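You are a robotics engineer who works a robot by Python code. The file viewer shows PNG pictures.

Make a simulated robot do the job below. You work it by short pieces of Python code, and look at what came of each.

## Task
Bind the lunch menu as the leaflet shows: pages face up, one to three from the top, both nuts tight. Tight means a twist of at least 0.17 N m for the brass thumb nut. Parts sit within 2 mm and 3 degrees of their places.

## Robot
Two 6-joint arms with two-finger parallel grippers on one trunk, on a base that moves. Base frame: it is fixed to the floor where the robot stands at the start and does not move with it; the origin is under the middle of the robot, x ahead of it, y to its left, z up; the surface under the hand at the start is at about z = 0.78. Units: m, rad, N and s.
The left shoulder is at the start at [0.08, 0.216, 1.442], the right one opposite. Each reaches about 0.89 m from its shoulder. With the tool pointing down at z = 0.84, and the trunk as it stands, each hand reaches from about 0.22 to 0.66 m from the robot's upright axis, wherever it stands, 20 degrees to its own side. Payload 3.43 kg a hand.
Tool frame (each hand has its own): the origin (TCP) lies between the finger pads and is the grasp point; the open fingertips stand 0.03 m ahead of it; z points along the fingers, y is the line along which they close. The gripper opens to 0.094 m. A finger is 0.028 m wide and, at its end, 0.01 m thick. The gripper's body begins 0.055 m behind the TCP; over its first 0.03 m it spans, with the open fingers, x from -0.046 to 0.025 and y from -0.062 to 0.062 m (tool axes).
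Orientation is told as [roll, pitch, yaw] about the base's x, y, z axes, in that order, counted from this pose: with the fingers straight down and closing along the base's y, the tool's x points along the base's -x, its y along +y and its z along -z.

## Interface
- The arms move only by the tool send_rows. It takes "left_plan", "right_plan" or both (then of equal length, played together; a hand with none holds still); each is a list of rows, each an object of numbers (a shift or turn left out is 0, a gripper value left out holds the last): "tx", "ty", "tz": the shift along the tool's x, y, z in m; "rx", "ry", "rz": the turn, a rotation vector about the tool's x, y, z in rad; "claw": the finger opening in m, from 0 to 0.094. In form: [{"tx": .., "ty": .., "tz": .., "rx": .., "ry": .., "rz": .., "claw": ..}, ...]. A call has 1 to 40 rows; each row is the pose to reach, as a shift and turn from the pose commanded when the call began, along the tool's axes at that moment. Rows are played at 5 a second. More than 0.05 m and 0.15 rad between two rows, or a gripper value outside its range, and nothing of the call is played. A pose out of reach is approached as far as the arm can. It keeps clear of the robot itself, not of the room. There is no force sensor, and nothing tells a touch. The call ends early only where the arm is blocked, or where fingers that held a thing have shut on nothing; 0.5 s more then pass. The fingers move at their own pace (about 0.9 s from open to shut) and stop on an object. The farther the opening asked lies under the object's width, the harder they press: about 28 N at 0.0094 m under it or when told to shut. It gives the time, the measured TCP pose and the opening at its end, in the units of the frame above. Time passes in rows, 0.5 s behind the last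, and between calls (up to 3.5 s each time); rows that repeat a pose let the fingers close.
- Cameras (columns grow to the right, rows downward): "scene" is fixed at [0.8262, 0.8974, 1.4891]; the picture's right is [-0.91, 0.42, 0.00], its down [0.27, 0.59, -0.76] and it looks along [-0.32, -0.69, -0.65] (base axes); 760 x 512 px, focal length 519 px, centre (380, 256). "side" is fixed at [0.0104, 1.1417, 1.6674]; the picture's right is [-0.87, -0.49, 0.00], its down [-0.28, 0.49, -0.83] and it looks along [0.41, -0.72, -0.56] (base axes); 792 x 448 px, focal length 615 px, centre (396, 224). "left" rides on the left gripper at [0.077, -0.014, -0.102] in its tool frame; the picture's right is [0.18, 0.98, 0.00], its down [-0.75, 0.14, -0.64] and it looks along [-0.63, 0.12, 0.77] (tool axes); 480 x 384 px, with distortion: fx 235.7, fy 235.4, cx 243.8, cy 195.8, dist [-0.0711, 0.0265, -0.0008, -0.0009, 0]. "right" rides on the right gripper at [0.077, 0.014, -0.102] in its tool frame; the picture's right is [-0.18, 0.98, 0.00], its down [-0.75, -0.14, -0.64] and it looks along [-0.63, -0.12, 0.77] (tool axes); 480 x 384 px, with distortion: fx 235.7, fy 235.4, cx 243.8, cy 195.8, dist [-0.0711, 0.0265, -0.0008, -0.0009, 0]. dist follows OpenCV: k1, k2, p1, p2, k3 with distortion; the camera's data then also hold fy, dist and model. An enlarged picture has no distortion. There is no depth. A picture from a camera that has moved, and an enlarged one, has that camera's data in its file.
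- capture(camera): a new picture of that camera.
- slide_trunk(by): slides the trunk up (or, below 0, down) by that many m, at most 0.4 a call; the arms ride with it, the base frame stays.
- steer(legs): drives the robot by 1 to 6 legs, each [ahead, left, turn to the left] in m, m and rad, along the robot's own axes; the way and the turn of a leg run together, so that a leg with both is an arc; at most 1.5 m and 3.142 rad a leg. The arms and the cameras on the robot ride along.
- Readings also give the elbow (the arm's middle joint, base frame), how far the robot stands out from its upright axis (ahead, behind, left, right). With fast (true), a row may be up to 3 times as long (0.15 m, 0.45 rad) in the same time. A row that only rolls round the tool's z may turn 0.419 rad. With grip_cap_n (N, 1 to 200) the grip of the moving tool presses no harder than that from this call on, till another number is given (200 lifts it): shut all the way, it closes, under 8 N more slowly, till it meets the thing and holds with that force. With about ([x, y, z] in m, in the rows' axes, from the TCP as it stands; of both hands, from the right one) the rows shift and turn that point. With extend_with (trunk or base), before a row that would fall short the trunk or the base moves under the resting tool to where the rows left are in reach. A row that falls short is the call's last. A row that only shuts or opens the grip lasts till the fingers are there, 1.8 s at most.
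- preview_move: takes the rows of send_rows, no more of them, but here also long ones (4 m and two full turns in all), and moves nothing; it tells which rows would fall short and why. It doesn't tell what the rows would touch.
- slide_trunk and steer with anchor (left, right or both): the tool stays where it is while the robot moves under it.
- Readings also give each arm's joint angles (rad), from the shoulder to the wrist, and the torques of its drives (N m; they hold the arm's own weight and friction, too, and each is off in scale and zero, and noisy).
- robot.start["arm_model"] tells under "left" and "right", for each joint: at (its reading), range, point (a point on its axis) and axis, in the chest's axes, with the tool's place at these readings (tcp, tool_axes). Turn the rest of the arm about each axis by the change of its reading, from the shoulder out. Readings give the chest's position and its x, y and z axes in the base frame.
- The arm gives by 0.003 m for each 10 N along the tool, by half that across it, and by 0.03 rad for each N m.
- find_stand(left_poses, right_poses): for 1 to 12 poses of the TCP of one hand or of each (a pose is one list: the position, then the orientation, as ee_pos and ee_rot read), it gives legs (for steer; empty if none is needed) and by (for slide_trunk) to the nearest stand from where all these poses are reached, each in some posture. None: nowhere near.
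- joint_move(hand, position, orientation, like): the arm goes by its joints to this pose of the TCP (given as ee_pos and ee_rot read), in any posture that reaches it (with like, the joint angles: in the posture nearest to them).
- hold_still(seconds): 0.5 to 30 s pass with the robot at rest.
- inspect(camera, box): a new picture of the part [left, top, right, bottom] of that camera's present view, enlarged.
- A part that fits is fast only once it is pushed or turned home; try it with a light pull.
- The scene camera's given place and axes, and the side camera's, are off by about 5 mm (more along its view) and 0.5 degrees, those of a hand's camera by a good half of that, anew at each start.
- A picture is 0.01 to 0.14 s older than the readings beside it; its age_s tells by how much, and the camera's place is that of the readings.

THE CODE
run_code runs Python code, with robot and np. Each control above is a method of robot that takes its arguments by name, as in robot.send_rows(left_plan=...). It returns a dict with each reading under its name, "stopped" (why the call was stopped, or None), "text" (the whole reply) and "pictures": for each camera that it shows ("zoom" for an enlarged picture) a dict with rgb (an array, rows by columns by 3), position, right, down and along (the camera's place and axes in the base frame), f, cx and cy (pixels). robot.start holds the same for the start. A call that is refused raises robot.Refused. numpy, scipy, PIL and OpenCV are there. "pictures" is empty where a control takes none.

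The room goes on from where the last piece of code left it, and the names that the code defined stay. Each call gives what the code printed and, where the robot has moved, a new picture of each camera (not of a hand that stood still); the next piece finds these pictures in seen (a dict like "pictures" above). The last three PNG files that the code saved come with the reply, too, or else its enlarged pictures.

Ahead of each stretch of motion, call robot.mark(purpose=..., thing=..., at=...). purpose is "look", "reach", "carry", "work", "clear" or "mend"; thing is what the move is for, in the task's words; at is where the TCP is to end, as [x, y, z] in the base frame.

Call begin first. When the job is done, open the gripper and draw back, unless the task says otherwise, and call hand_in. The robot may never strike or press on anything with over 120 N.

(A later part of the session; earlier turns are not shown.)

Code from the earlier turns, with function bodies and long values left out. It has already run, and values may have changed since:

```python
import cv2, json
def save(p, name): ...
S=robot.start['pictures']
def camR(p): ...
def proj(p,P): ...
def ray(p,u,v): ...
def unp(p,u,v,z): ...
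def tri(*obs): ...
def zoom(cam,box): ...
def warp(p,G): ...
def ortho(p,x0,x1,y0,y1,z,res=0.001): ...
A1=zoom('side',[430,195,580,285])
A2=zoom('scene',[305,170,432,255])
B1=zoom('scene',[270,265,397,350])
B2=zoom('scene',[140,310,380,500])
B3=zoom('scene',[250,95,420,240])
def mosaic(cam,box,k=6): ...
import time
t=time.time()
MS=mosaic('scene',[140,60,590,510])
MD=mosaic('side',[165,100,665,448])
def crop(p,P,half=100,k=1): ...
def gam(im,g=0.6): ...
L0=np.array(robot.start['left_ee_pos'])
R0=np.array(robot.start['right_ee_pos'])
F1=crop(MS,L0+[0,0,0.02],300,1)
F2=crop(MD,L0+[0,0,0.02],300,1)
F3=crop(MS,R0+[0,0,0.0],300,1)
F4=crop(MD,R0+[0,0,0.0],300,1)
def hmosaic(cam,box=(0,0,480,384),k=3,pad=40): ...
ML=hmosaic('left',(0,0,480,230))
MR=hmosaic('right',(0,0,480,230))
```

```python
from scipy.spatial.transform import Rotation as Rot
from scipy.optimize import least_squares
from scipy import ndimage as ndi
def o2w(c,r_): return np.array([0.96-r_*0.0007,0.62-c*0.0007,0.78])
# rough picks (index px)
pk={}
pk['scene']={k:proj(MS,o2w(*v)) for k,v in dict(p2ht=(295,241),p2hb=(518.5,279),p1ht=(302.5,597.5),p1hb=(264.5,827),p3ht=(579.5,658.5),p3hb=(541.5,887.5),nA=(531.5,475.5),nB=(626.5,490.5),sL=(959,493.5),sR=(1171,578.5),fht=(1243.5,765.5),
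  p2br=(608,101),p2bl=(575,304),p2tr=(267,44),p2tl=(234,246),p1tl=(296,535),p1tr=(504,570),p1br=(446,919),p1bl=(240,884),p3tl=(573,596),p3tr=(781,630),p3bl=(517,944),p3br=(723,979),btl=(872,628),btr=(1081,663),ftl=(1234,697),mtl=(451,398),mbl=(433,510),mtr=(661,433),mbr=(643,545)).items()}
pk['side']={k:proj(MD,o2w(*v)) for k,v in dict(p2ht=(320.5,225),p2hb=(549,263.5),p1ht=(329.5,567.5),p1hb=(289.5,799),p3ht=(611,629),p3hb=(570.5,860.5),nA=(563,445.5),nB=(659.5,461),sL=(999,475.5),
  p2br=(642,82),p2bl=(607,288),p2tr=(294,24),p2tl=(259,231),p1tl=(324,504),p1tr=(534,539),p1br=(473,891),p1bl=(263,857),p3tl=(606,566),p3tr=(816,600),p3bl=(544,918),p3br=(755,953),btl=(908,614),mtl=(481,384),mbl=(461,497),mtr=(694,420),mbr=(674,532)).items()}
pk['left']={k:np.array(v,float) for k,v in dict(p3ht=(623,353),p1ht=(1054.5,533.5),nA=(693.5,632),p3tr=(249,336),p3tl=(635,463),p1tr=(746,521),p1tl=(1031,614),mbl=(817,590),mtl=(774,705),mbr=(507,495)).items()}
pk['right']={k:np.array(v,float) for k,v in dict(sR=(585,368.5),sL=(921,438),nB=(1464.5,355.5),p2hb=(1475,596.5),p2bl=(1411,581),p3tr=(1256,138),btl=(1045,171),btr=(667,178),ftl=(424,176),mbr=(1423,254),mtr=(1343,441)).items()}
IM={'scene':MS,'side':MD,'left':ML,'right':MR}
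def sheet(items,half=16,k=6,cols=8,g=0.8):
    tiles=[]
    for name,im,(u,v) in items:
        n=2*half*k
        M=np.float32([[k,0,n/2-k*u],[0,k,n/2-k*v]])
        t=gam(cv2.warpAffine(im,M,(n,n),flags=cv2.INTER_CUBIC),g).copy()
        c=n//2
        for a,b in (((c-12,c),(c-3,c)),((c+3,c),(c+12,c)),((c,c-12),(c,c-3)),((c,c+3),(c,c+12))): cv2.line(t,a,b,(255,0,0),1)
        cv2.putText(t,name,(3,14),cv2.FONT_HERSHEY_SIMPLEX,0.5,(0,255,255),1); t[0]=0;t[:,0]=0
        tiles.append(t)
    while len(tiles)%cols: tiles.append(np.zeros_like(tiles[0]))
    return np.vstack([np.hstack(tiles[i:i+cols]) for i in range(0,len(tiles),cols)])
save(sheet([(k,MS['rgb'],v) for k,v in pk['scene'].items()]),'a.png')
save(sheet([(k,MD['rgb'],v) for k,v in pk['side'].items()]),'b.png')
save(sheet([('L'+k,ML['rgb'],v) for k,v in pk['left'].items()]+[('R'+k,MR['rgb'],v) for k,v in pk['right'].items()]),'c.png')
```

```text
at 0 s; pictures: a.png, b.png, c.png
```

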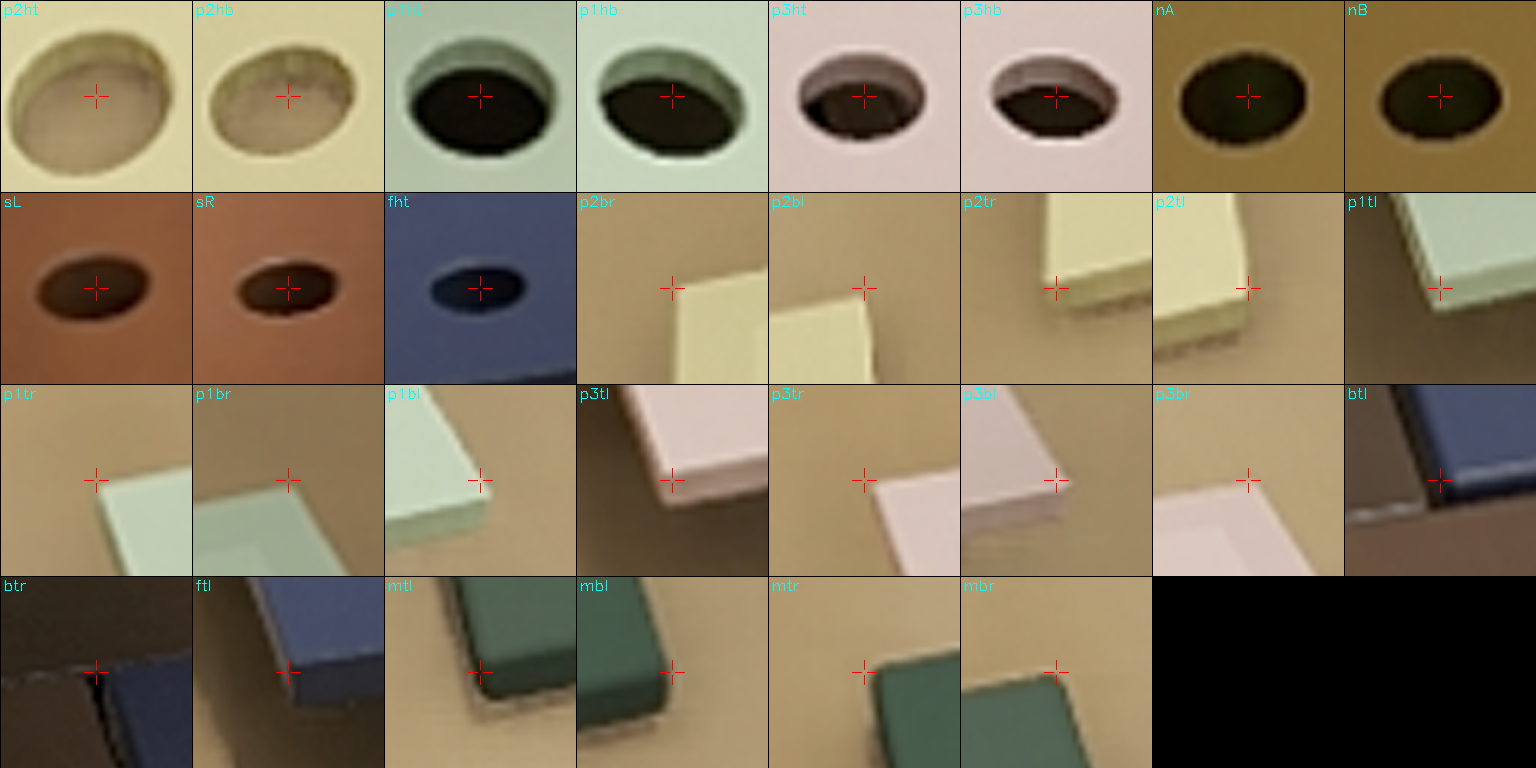

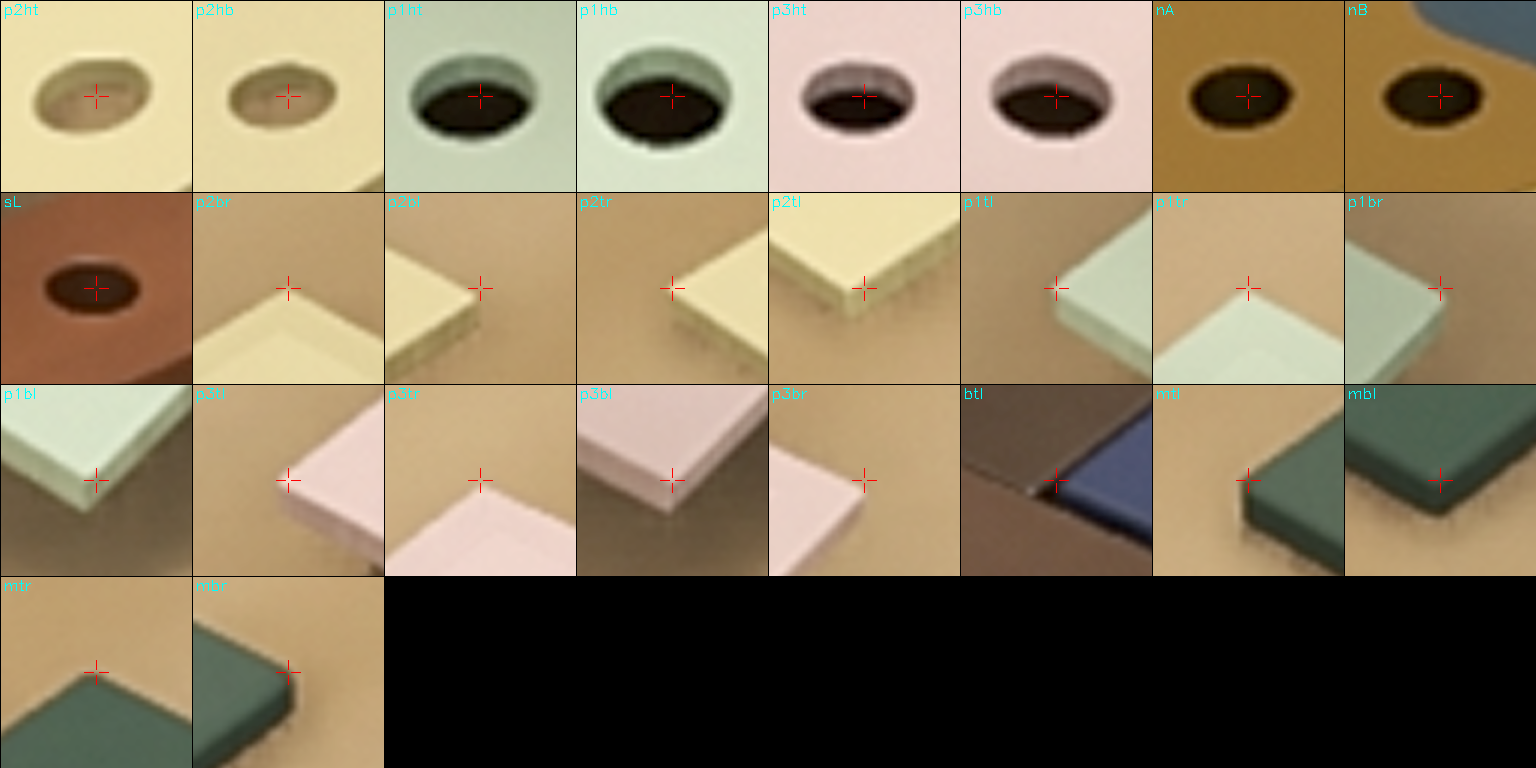

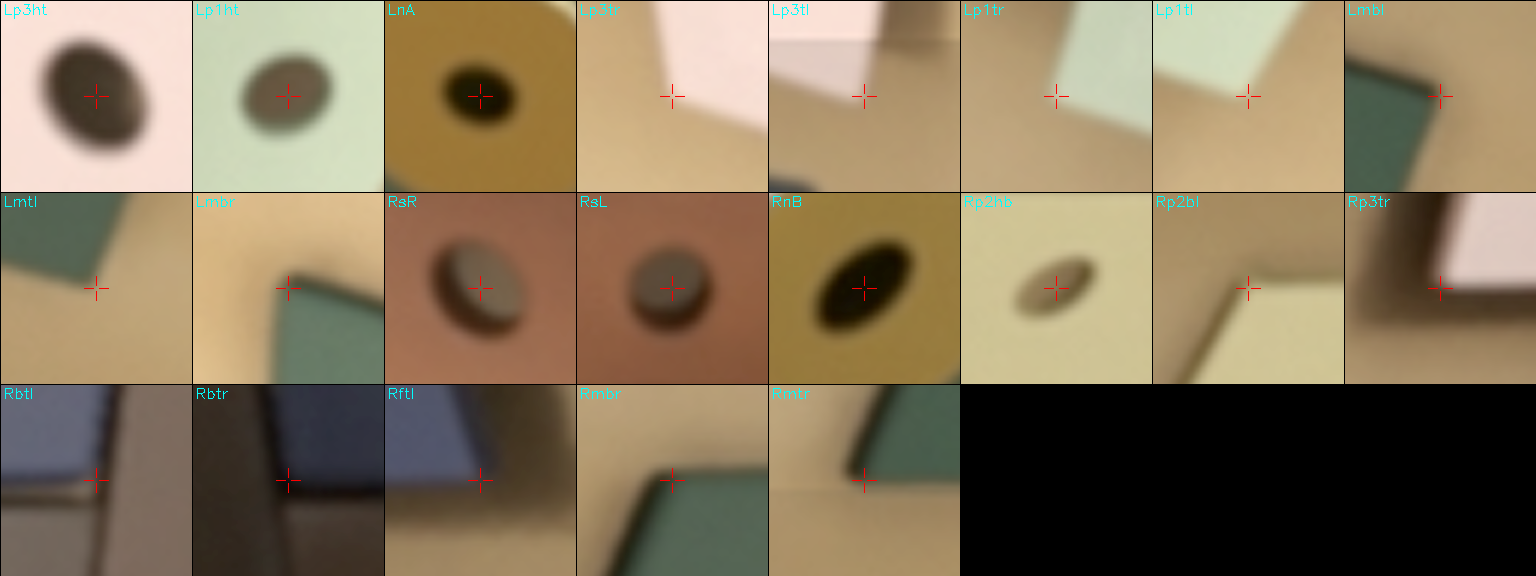

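```python
cor={'scene':dict(p2ht=(-6,8),p2hb=(-6,5),p1ht=(1,1),p1hb=(-1,6),p3ht=(-2,1),p3hb=(-1,1),nA=(-4,2),nB=(1,3),sL=(-3,1),sR=(0,1),fht=(-2,1),p2br=(4,0),p2bl=(1,7),p2tr=(-12,-5),p2tl=(2,4),p1tl=(-8,-6),p1tr=(2,5),p1br=(2,6),p1bl=(11,14),p3tl=(-6,-5),p3tr=(9,4),p3bl=(15,4),p3br=(5,2),btl=(10,-4),btr=(12,-4),ftl=(4,-6),mtl=(2,-12),mbl=(-4,0),mtr=(8,-7),mbr=(4,1)),
'side':dict(p2ht=(-4,0),p2hb=(-6,0),p1ht=(-7,1),p1hb=(-8,1),p3ht=(-6,1),p3hb=(-4,0),nA=(-7,1),nB=(-7,1),sL=(-4,0),p2br=(0,0),p2bl=(0,10),p2tr=(-2,0),p2tl=(-14,2),p1tl=(-3,-1),p1tr=(-1,0),p1br=(8,10),p1bl=(-10,2),p3tl=(-8,-1),p3tr=(2,4),p3bl=(-4,3),p3br=(4,10),btl=(4,4),mtl=(-5,2),mbl=(-2,0),mtr=(-4,0),mbr=(6,2)),
'left':dict(p3ht=(-2,0),p1ht=(-2,0),nA=(-1,0),p3tr=(-2,3),p3tl=(-1,9),p1tr=(-4,4),p1tl=(-4,3),mbl=(-2,4),mtl=(-3,1),mbr=(-6,-1)),
'right':dict(sR=(-2,0),sL=(-2,1),nB=(0,0),p2hb=(-1,0),p2bl=(-1,-4),p3tr=(1,2),btl=(2,-5),btr=(0,3),ftl=(0,2),mbr=(-3,-4),mtr=(0,1))}
for c in cor:
    for k,d in cor[c].items(): pk[c][k]=pk[c][k]+np.array(d)/6
def c2m(F,M,u,v): return np.array([u-F['cx']+M['cx'],v-F['cy']+M['cy']])
hp={'scene':{('left','sm'):c2m(F1,MS,415,368),('left','sp'):c2m(F1,MS,467,353),('left','t--'):c2m(F1,MS,187,384),('left','t+-'):c2m(F1,MS,272,360),('left','r1'):c2m(F1,MS,407,87),
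 ('right','sm'):c2m(F3,MS,335,256),('right','sp'):c2m(F3,MS,380,248),('right','t--'):c2m(F3,MS,246,351),('right','r1'):c2m(F3,MS,319,29)},
 'side':{('left','sm'):c2m(F2,MD,182,295),('left','sp'):c2m(F2,MD,225,309),('left','t--'):c2m(F2,MD,347,320),('left','t+-'):c2m(F2,MD,420,344),('left','b1'):c2m(F2,MD,313,241),('left','b2'):c2m(F2,MD,343,213),('left','b3'):c2m(F2,MD,412,147),('left','b4'):c2m(F2,MD,440,121),
 ('right','sm'):c2m(F4,MD,226,218),('right','sp'):c2m(F4,MD,263,226),('right','t--'):c2m(F4,MD,330,294),('right','t+-'):c2m(F4,MD,392,308),('right','b1'):c2m(F4,MD,333,174),('right','b2'):c2m(F4,MD,352,158)},
 'left':{('left','t+-'):np.array([628.,478]),('left','t++'):np.array([1105.,561]),('left','t-+'):np.array([1057.,665]),('left','b4'):np.array([454.,833])},
 'right':{('right','t+-'):np.array([607.,586]),('right','t--'):np.array([653.,684]),('right','t++'):np.array([1070.,508]),('right','t-+'):np.array([1068.,627])}}
items=[(c[:2]+k[0][0]+k[1],IM[c]['rgb'],v) for c in hp for k,v in hp[c].items()]
save(sheet(items,g=0.55),'a.png')
ML2=hmosaic('left',(0,190,480,310)); MR2=hmosaic('right',(0,190,480,310))
save(gam(np.vstack([ML2['rgb'],MR2['rgb']])),'b.png')
```

```text
at 0 s; pictures: a.png, b.png
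```

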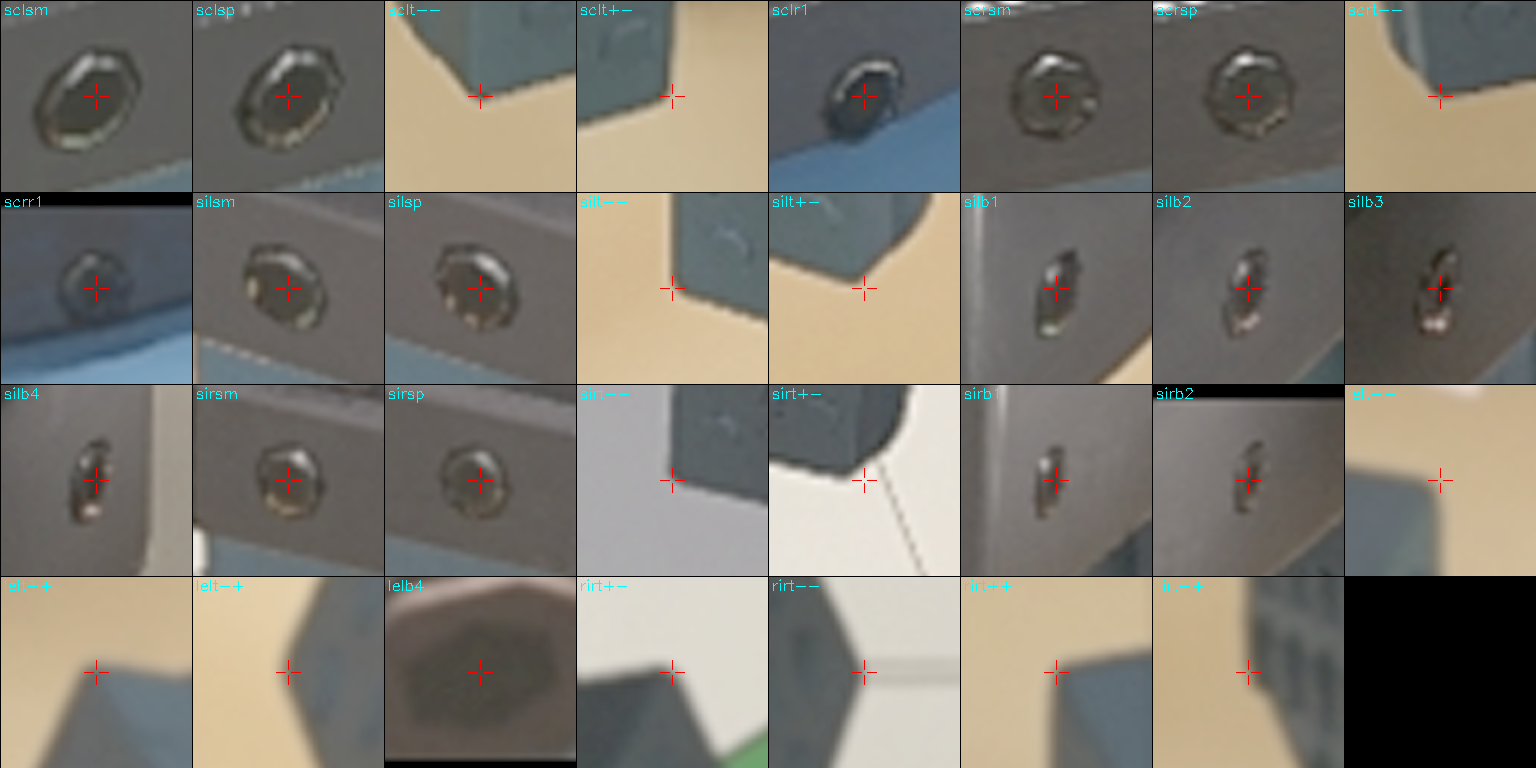

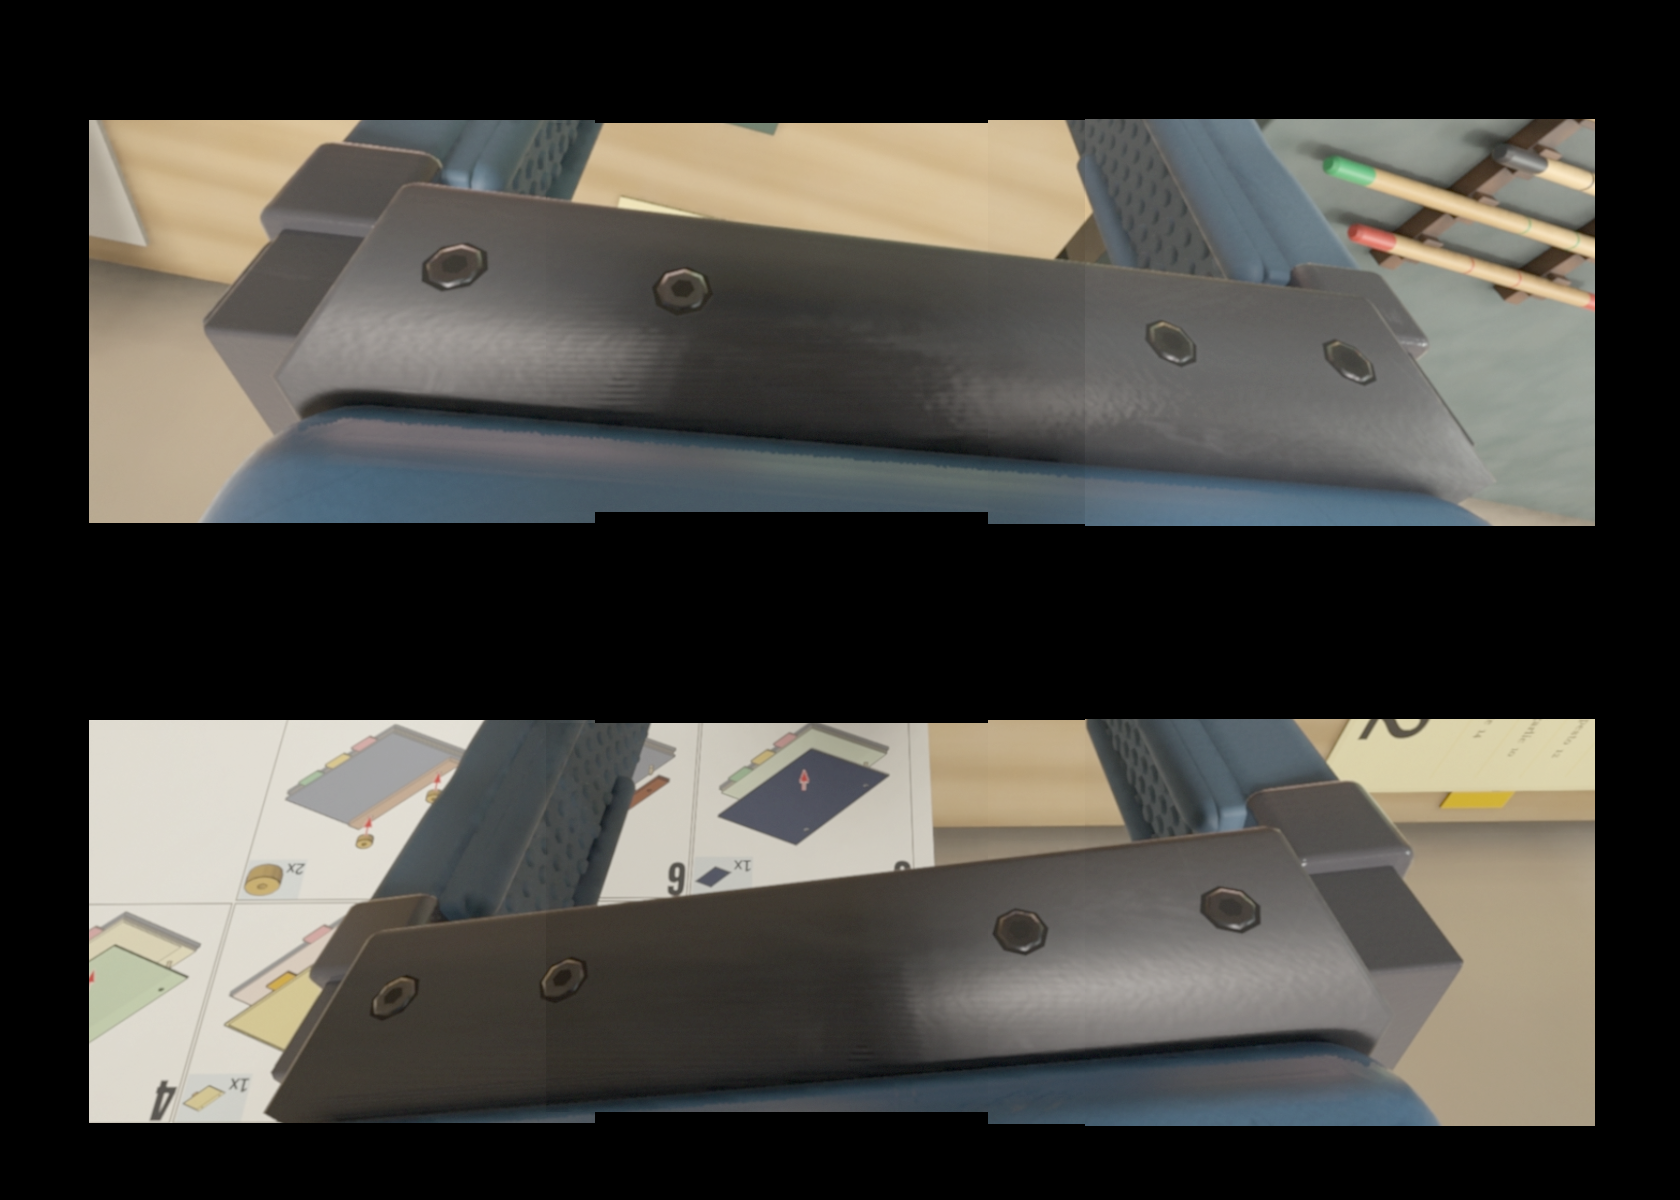

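```python
cc={'scene':[(-9,4),(1,2),(1,5),(-5,2),(0,2),(-1,-1),(2,-1),(0,1),(-1,0)],
'side':[(-3,-1),(-4,-1),(1,1),(-4,-3),(1,4),(-1,3),(-2,1),(-5,1),(2,2),(-5,3),(-2,0),(-14,-1),(-6,2),(1,-2)],
'left':[(-3,2),(-12,-8),(-8,0),(1,0)],'right':[(3,-7),(0,0),(-1,-5),(0,6)]}
for c in hp:
    for k,d in zip(list(hp[c]),cc[c]): hp[c][k]=hp[c][k]+np.array(d)/6
del hp['scene'][('left','r1')], hp['scene'][('right','r1')], hp['right'][('right','t-+')]
for k,v in dict(b4=(454.5,265.5),b3=(682.5,290),b2=(1170.5,343),b1=(1349.5,361.5)).items(): hp['left'][('left',k)]=np.array(v)+[0,570]
for k,v in dict(b4=(394.5,397),b3=(563.5,379.5),b2=(1020.5,331),b1=(1230.5,309)).items(): hp['right'][('right',k)]=np.array(v)+[0,570]
R00=np.diag([-1.,1,-1])
def rpy2R(rpy): return Rot.from_euler('xyz',rpy).as_matrix()@R00
def R2rpy(R): return Rot.from_matrix(R@R00.T).as_euler('xyz')
def pose(rd,h): return np.array(rd[h+'_ee_pos'],float), rpy2R(rd[h+'_ee_rot'])
def corr(p,d):
    # d: rot(3, cam axes), trans(3, cam axes); index-pixel convention
    q=dict(p); Rc=camR(p); U,_,Vt=np.linalg.svd(Rc); Rc=U@Vt
    Rn=Rot.from_rotvec(d[:3]).as_matrix()@Rc
    q['position']=np.array(p['position'])+d[3:6]@Rc
    q['right'],q['down'],q['along']=Rn; q['cx']=p['cx']-0.5;q['cy']=p['cy']-0.5
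    return q
cams=['scene','side','left','right']
names=sorted({k for c in pk for k in pk[c] if sum(k in pk[cc_] for cc_ in pk)>=2})
X0={n:tri(*[(IM[c],*pk[c][n]) for c in pk if n in pk[c]])[0] for n in names}
def toolpt(k,g,w=0.094):
    tw,sa,sb,sc_,bx,by1,by2,bz,tz=g
    if k[0]=='t': return np.array([tw*(1 if k[1]=='+' else -1),w/2*(1 if k[2]=='+' else -1),tz])
    if k[0]=='s': return np.array([sa*(1 if k[1]=='p' else -1),sb+(w-0.094)/2,sc_])
    if k[0]=='u': return np.array([sa*(1 if k[1]=='p' else -1),-(sb+(w-0.094)/2),sc_])
    if k[0]=='b': return np.array([bx,{'1':by1,'2':by2,'3':-by2,'4':-by1}[k[1]],bz])
    if k[0]=='c': return np.array([-bx,{'1':by1,'2':by2,'3':-by2,'4':-by1}[k[1]],bz])
g0=np.array([0.013,0.008,0.063,-0.04,0.025,0.045,0.025,-0.06,0.03])
# observation lists
OBSW=[(c,{k:v for k,v in IM[c].items() if k!='rgb'},n,pk[c][n],0.4 if ('h' in n or n[0] in 'ns') else (0.7 if n[0]=='p' else 1.2)) for c in pk for n in pk[c] if n in names]
OBSH=[(c,{k:v for k,v in IM[c].items() if k!='rgb'},pose(robot.start,k[0]),k[1],0.094,v,1.2) for c in hp for k,v in hp[c].items()]
groups=[[n for n in names if n[:2]=='p2'],[n for n in names if n[:2] in('p1','p3')],[n for n in names if n[0]=='m'],['nA','nB'],['sL','sR'],['btl','btr']]
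def BA(verbose=True):
    def res(x,show=False):
        D={c:x[6*i:6*i+6] for i,c in enumerate(cams)}; g=x[24:33]; X={n:x[33+3*i:36+3*i] for i,n in enumerate(names)}
        r=[]
        for c,p,n,uv,s in OBSW:
            e=(proj(corr(p,D[c]),X[n])-uv); r+=list(e/s)
            if show and np.abs(e).max()>1.0: print(c,n,e.round(1))
        for c,p,(P,R),k,w,uv,s in OBSH:
            e=(proj(corr(p,D[c]),P+R@toolpt(k,g,w))-uv); r+=list(e/s)
            if show and np.abs(e).max()>1.2: print(c,k,P.round(2),e.round(1))
        for c in cams:
            s=1 if c in('scene','side') else 0.55
            r+=list(D[c][:3]/(0.007*s))+list(D[c][3:]/(np.array([0.005,0.005,0.008])*s))
        for gr in groups:
            z=np.array([X[n][2] for n in gr]); r+=list((z-z.mean())/0.0001)
        r.append((g[8]-0.03)/0.0005)
        return np.array(r)
    x0=np.concatenate([np.zeros(24),g0]+[X0[n] for n in names])
    s=least_squares(res,x0,x_scale=0.001,loss='soft_l1',f_scale=2)
    res(s.x,verbose); x=s.x
    sd=np.sqrt(np.diag(np.linalg.inv(s.jac.T@s.jac)))
    return {c:x[6*i:6*i+6] for i,c in enumerate(cams)},x[24:33],{n:x[33+3*i:36+3*i] for i,n in enumerate(names)},sd,s.cost
np.set_printoptions(suppress=True,precision=4,linewidth=160)
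D,G,X,sd,cost=BA()
print(cost);print(D);print(G)
for i,n in enumerate(names): print(n,X[n],sd[33+3*i:36+3*i])
for a,b in(('p1ht','p1hb'),('p2ht','p2hb'),('p3ht','p3hb'),('sL','sR'),('p1tl','p1tr'),('p1tl','p1bl'),('p2tl','p2tr'),('p2tl','p2bl'),('p3tl','p3bl'),('btl','btr')):
    d=X[a]-X[b]; print(a,b,np.linalg.norm(d).round(4),np.degrees(np.arctan2(d[1],d[0])).round(2))
```

```text
scene p3tr [-1.1 -0.3]
scene t+- [0.5  0.31 0.99] [ 1.9 -0.5]
left t+- [0.5  0.31 0.99] [ 2.7 -0.1]
left t-+ [0.5  0.31 0.99] [-1.7 -0.8]
right t-- [ 0.57 -0.08  1.03] [1.4 0.5]
right t++ [ 0.57 -0.08  1.03] [-3.1  0.6]
26.786606960021057
{'scene': array([-0.0007,  0.0038, -0.0022, -0.0011, -0.0038, -0.0013]), 'side': array([ 0.0037,  0.0018,  0.0023, -0.0014,  0.003 ,  0.005 ]), 'left': array([-0.0019, -0.001 , -0.0051, -0.0031,  0.0021,  0.0052]), 'right': array([ 0.0029, -0.004 ,  0.0009,  0.0022, -0.0013,  0.0003])}
[ 0.0135  0.0075  0.0634 -0.0479  0.024   0.039   0.0214 -0.0631  0.03  ]
btl [0.5241 0.0071 0.7854] [0.0003 0.0004 0.0007]
btr [ 0.4997 -0.14    0.7854] [0.0004 0.0005 0.0007]
ftl [ 0.4823 -0.2285  0.7973] [0.0004 0.0009 0.0011]
mbl [0.6062 0.3117 0.7827] [0.0004 0.0004 0.0006]
mbr [0.5817 0.1647 0.7827] [0.0003 0.0004 0.0006]
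mtl [0.6843 0.2985 0.7827] [0.0004 0.0004 0.0006]
mtr [0.6596 0.1516 0.7827] [0.0004 0.0005 0.0006]
nA [0.6338 0.2535 0.7942] [0.0003 0.0003 0.0006]
nB [0.6233 0.1879 0.7942] [0.0003 0.0003 0.0006]
p1bl [0.3531 0.457  0.7955] [0.0003 0.0004 0.0006]
p1br [0.3291 0.3145 0.7955] [0.0003 0.0004 0.0006]
p1hb [0.3925 0.4393 0.7955] [0.0003 0.0003 0.0006]
p1ht [0.5499 0.4127 0.7955] [0.0002 0.0003 0.0006]
p1tl [0.593  0.4166 0.7955] [0.0003 0.0003 0.0006]
p1tr [0.569  0.2741 0.7955] [0.0003 0.0003 0.0006]
p2bl [0.7506 0.2112 0.7814] [0.0004 0.0004 0.0006]
p2br [0.8933 0.1872 0.7814] [0.0005 0.0005 0.0006]
p2hb [0.7685 0.2507 0.7814] [0.0004 0.0004 0.0006]
p2ht [0.795  0.4082 0.7814] [0.0004 0.0004 0.0006]
p2tl [0.7911 0.4511 0.7814] [0.0005 0.0004 0.0006]
p2tr [0.9336 0.4271 0.7814] [0.0006 0.0004 0.0006]
p3bl [0.3115 0.266  0.7955] [0.0003 0.0004 0.0006]
p3br [0.2875 0.1232 0.7955] [0.0004 0.0004 0.0006]
p3hb [0.3508 0.2482 0.7955] [0.0003 0.0003 0.0006]
p3ht [0.5082 0.2217 0.7955] [0.0002 0.0003 0.0006]
p3tl [0.5512 0.2256 0.7955] [0.0003 0.0003 0.0006]
p3tr [0.5276 0.0827 0.7955] [0.0003 0.0003 0.0006]
sL [ 0.6191 -0.0534  0.7862] [0.0003 0.0003 0.0006]
sR [ 0.5598 -0.2013  0.7863] [0.0003 0.0004 0.0006]
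p1ht p1hb 0.1596 -9.58
p2ht p2hb 0.1597 80.44
p3ht p3hb 0.1596 -9.55
sL sR 0.1594 68.16
p1tl p1tr 0.1445 80.45
p1tl p1bl 0.2432 -9.56
p2tl p2tr 0.1445 170.43
p2tl p2bl 0.2433 80.44
p3tl p3bl 0.2431 -9.56
btl btr 0.1491 80.6
at 0 s; pictures: none, as the robot has not moved
```

```python
TH=np.radians(-9.56); U=np.array([np.cos(TH),np.sin(TH),0]); V=np.array([-np.sin(TH),np.cos(TH),0]); Z=np.array([0,0,1.])
RT=np.stack([U,V,Z],1)
def T(P): return np.asarray(P)@RT
def Wd(*t): return np.asarray(t[0] if len(t)==1 else t,float)@RT.T
CS=corr(MS,D['scene']);CD=corr(MD,D['side'])
for n in names: print(n,T(X[n]))
def orthoT(p,u0,u1,v0,v1,z,res=0.001,grid=0.05,g=1.0):
    us=np.arange(u1,u0,-res); vs=np.arange(v1,v0,-res)
    G_=np.stack(list(np.meshgrid(us,vs,indexing='ij'))+[np.full((len(us),len(vs)),z)],-1)
    im=gam(warp(p,G_@RT.T),g).copy()
    if grid:
        for a in np.arange(np.ceil(u0/grid)*grid,u1,grid):
            r_=int(round((u1-a)/res)); im[r_:r_+1,::4]=(255,0,0); cv2.putText(im,'%.3f'%a,(0,r_-2),0,0.4,(0,255,255),1)
        for a in np.arange(np.ceil(v0/grid)*grid,v1,grid):
            c=int(round((v1-a)/res)); im[::4,c:c+1]=(255,0,0); cv2.putText(im,'%.3f'%a,(c+2,10),0,0.4,(0,255,255),1)
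    return im
save(orthoT(CS,0.2,0.95,-0.65,0.7,0.7797),'a.png')
save(orthoT(CD,0.2,0.6,-0.15,0.7,0.7797,0.0006),'b.png')
cs0=corr(S['scene'],D['scene']);cd0=corr(S['side'],D['side'])
save(np.hstack([orthoT(cs0,-1.2,1.3,-1.5,1.5,0.0,0.004,0.25),orthoT(cd0,-1.2,1.3,-1.5,1.5,0.0,0.004,0.25)]),'c.png')
a1=corr(A1,D['side']);a2=corr(A2,D['scene'])
P,e=tri((a1,173,159),(a2,307.5,237));print('post top',T(P),e)
P,e=tri((a1,170,207),(a2,310,299));print('post base',T(P),e)
print(T(unp(a1,457.5,334,0.7854)))
```

```text
btl [0.5156 0.094  0.7854]
btr [ 0.5161 -0.0551  0.7854]
ftl [ 0.5135 -0.1452  0.7973]
mbl [0.546  0.4081 0.7827]
mbr [0.5463 0.259  0.7827]
mtl [0.6252 0.408  0.7827]
mtr [0.6252 0.259  0.7827]
nA [0.5829 0.3552 0.7942]
nB [0.5835 0.2888 0.7942]
p1bl [0.2723 0.5093 0.7955]
p1br [0.2723 0.3648 0.7955]
p1hb [0.3141 0.4984 0.7955]
p1ht [0.4737 0.4983 0.7955]
p1tl [0.5156 0.5093 0.7955]
p1tr [0.5156 0.3648 0.7955]
p2bl [0.7051 0.3329 0.7814]
p2br [0.8498 0.3329 0.7814]
p2hb [0.7161 0.3749 0.7814]
p2ht [0.7161 0.5346 0.7814]
p2tl [0.7052 0.5762 0.7814]
p2tr [0.8497 0.5762 0.7814]
p3bl [0.263  0.314  0.7955]
p3br [0.263  0.1693 0.7955]
p3hb [0.3047 0.303  0.7955]
p3ht [0.4643 0.303  0.7955]
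p3tl [0.5061 0.314  0.7955]
p3tr [0.5065 0.1692 0.7955]
sL [0.6194 0.0502 0.7862]
sR [ 0.5855 -0.1056  0.7863]
post top [0.471  0.0814 0.8145] [0.0, 0.0]
post base [0.471  0.0811 0.7855] [0.0002, 0.0002]
[0.311  0.0803 0.7854]
at 0 s; pictures: a.png, b.png, c.png
```

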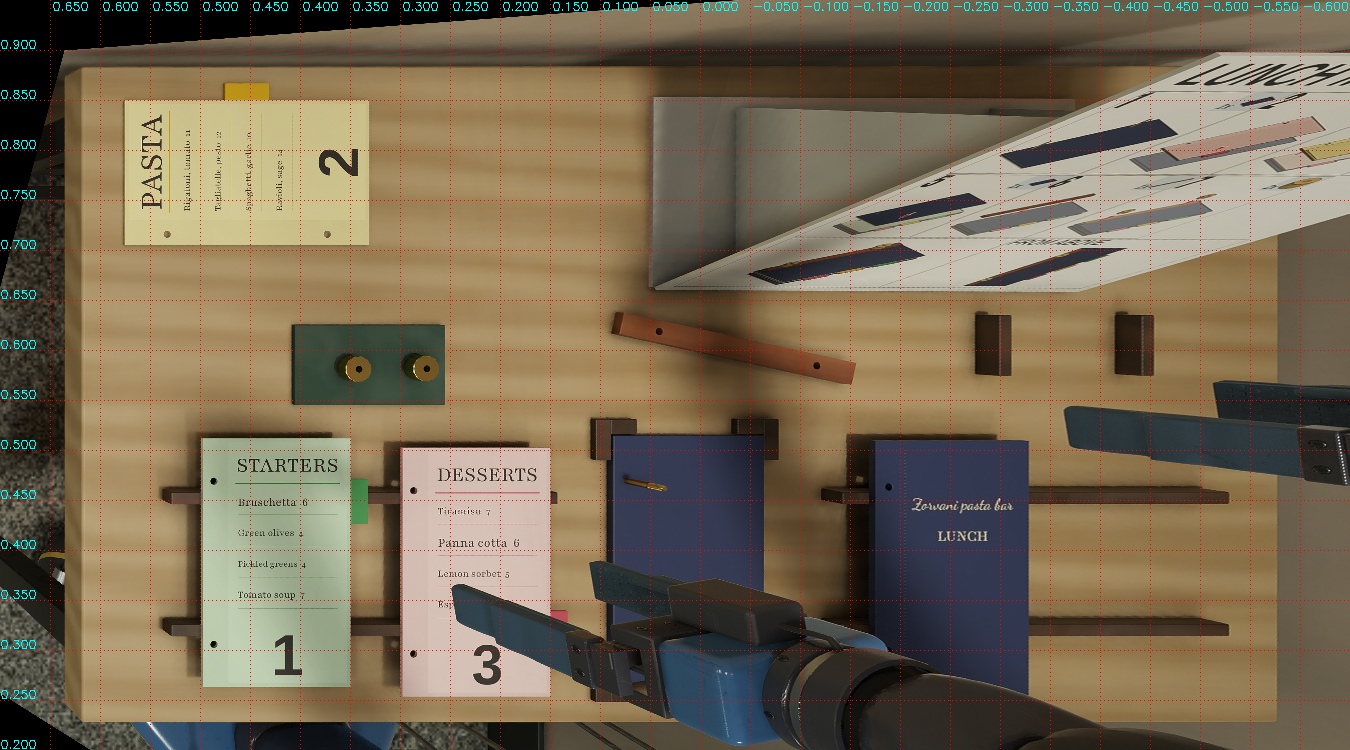

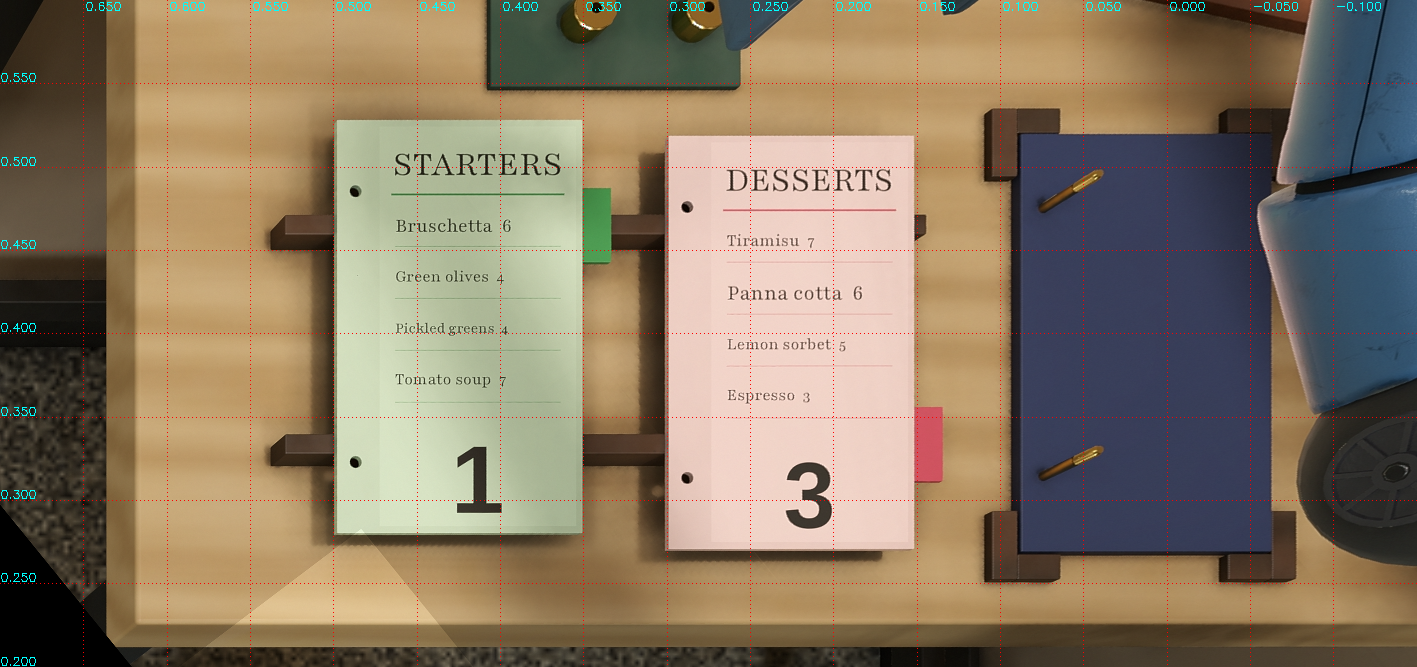

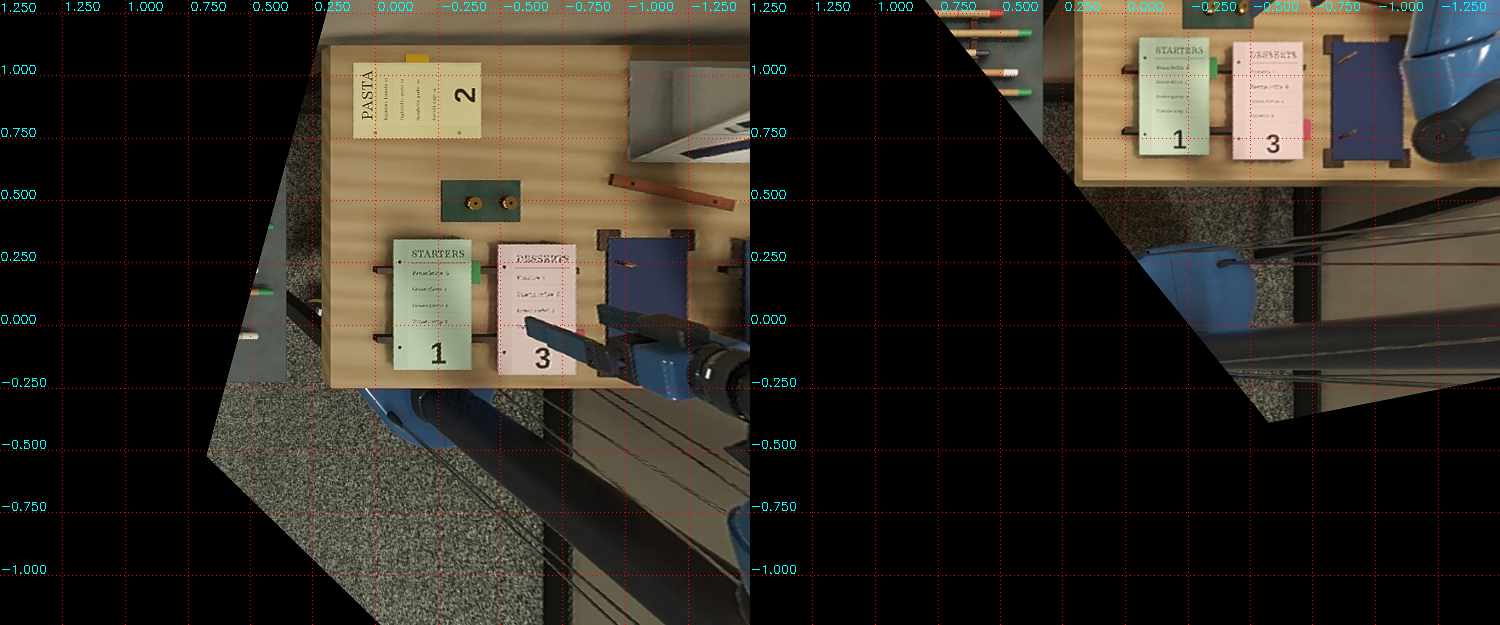

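```python
E1=zoom('scene',[340,380,680,512]); E2=zoom('side',[0,250,330,448]); E3=zoom('scene',[420,200,680,480]); E4=zoom('side',[460,280,760,448])
save(gam(np.vstack([E1['rgb'],E2['rgb'][:,:760]]),0.7),'a.png'); save(gam(np.vstack([E3['rgb'],E4['rgb'][:,:760]]),0.7),'b.png')
cl=corr(ML,D['left']); P0,R0_=pose(robot.start,'left')
# finger side profile from the left hand camera, plane x=+0.014 of tool
ys=np.arange(-0.075,-0.035,0.0001); zs=np.arange(-0.06,0.04,0.0001)
def toolplane(p,x,ys,zs,P0,R0_):
    Gt=np.stack([np.full((len(zs),len(ys)),x),*np.meshgrid(ys,zs)],-1); im=gam(warp(p,P0+Gt@R0_.T),0.55).copy()
    for i,y in enumerate(ys):
        if abs(y*200-round(y*200))<1e-3: im[::5,i]=(255,0,0); cv2.putText(im,'%d'%round(y*1000),(i,10),0,0.4,(0,255,255))
    for i,z in enumerate(zs):
        if abs(z*100-round(z*100))<1e-3: im[i,::5]=(255,0,0); cv2.putText(im,'%d'%round(z*1000),(0,i),0,0.4,(0,255,255))
    return im
save(np.hstack([toolplane(cl,0.0135,ys,zs,P0,R0_),toolplane(cl,0.0135,np.arange(0.035,0.075,0.0001),zs,P0,R0_),toolplane(CS,-0.0135,np.arange(0.035,0.075,0.0001),zs,P0,R0_),toolplane(CD,0.0135,ys,zs,P0,R0_)]),'c.png')
```

```text
at 0 s; pictures: a.png, b.png, c.png
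```

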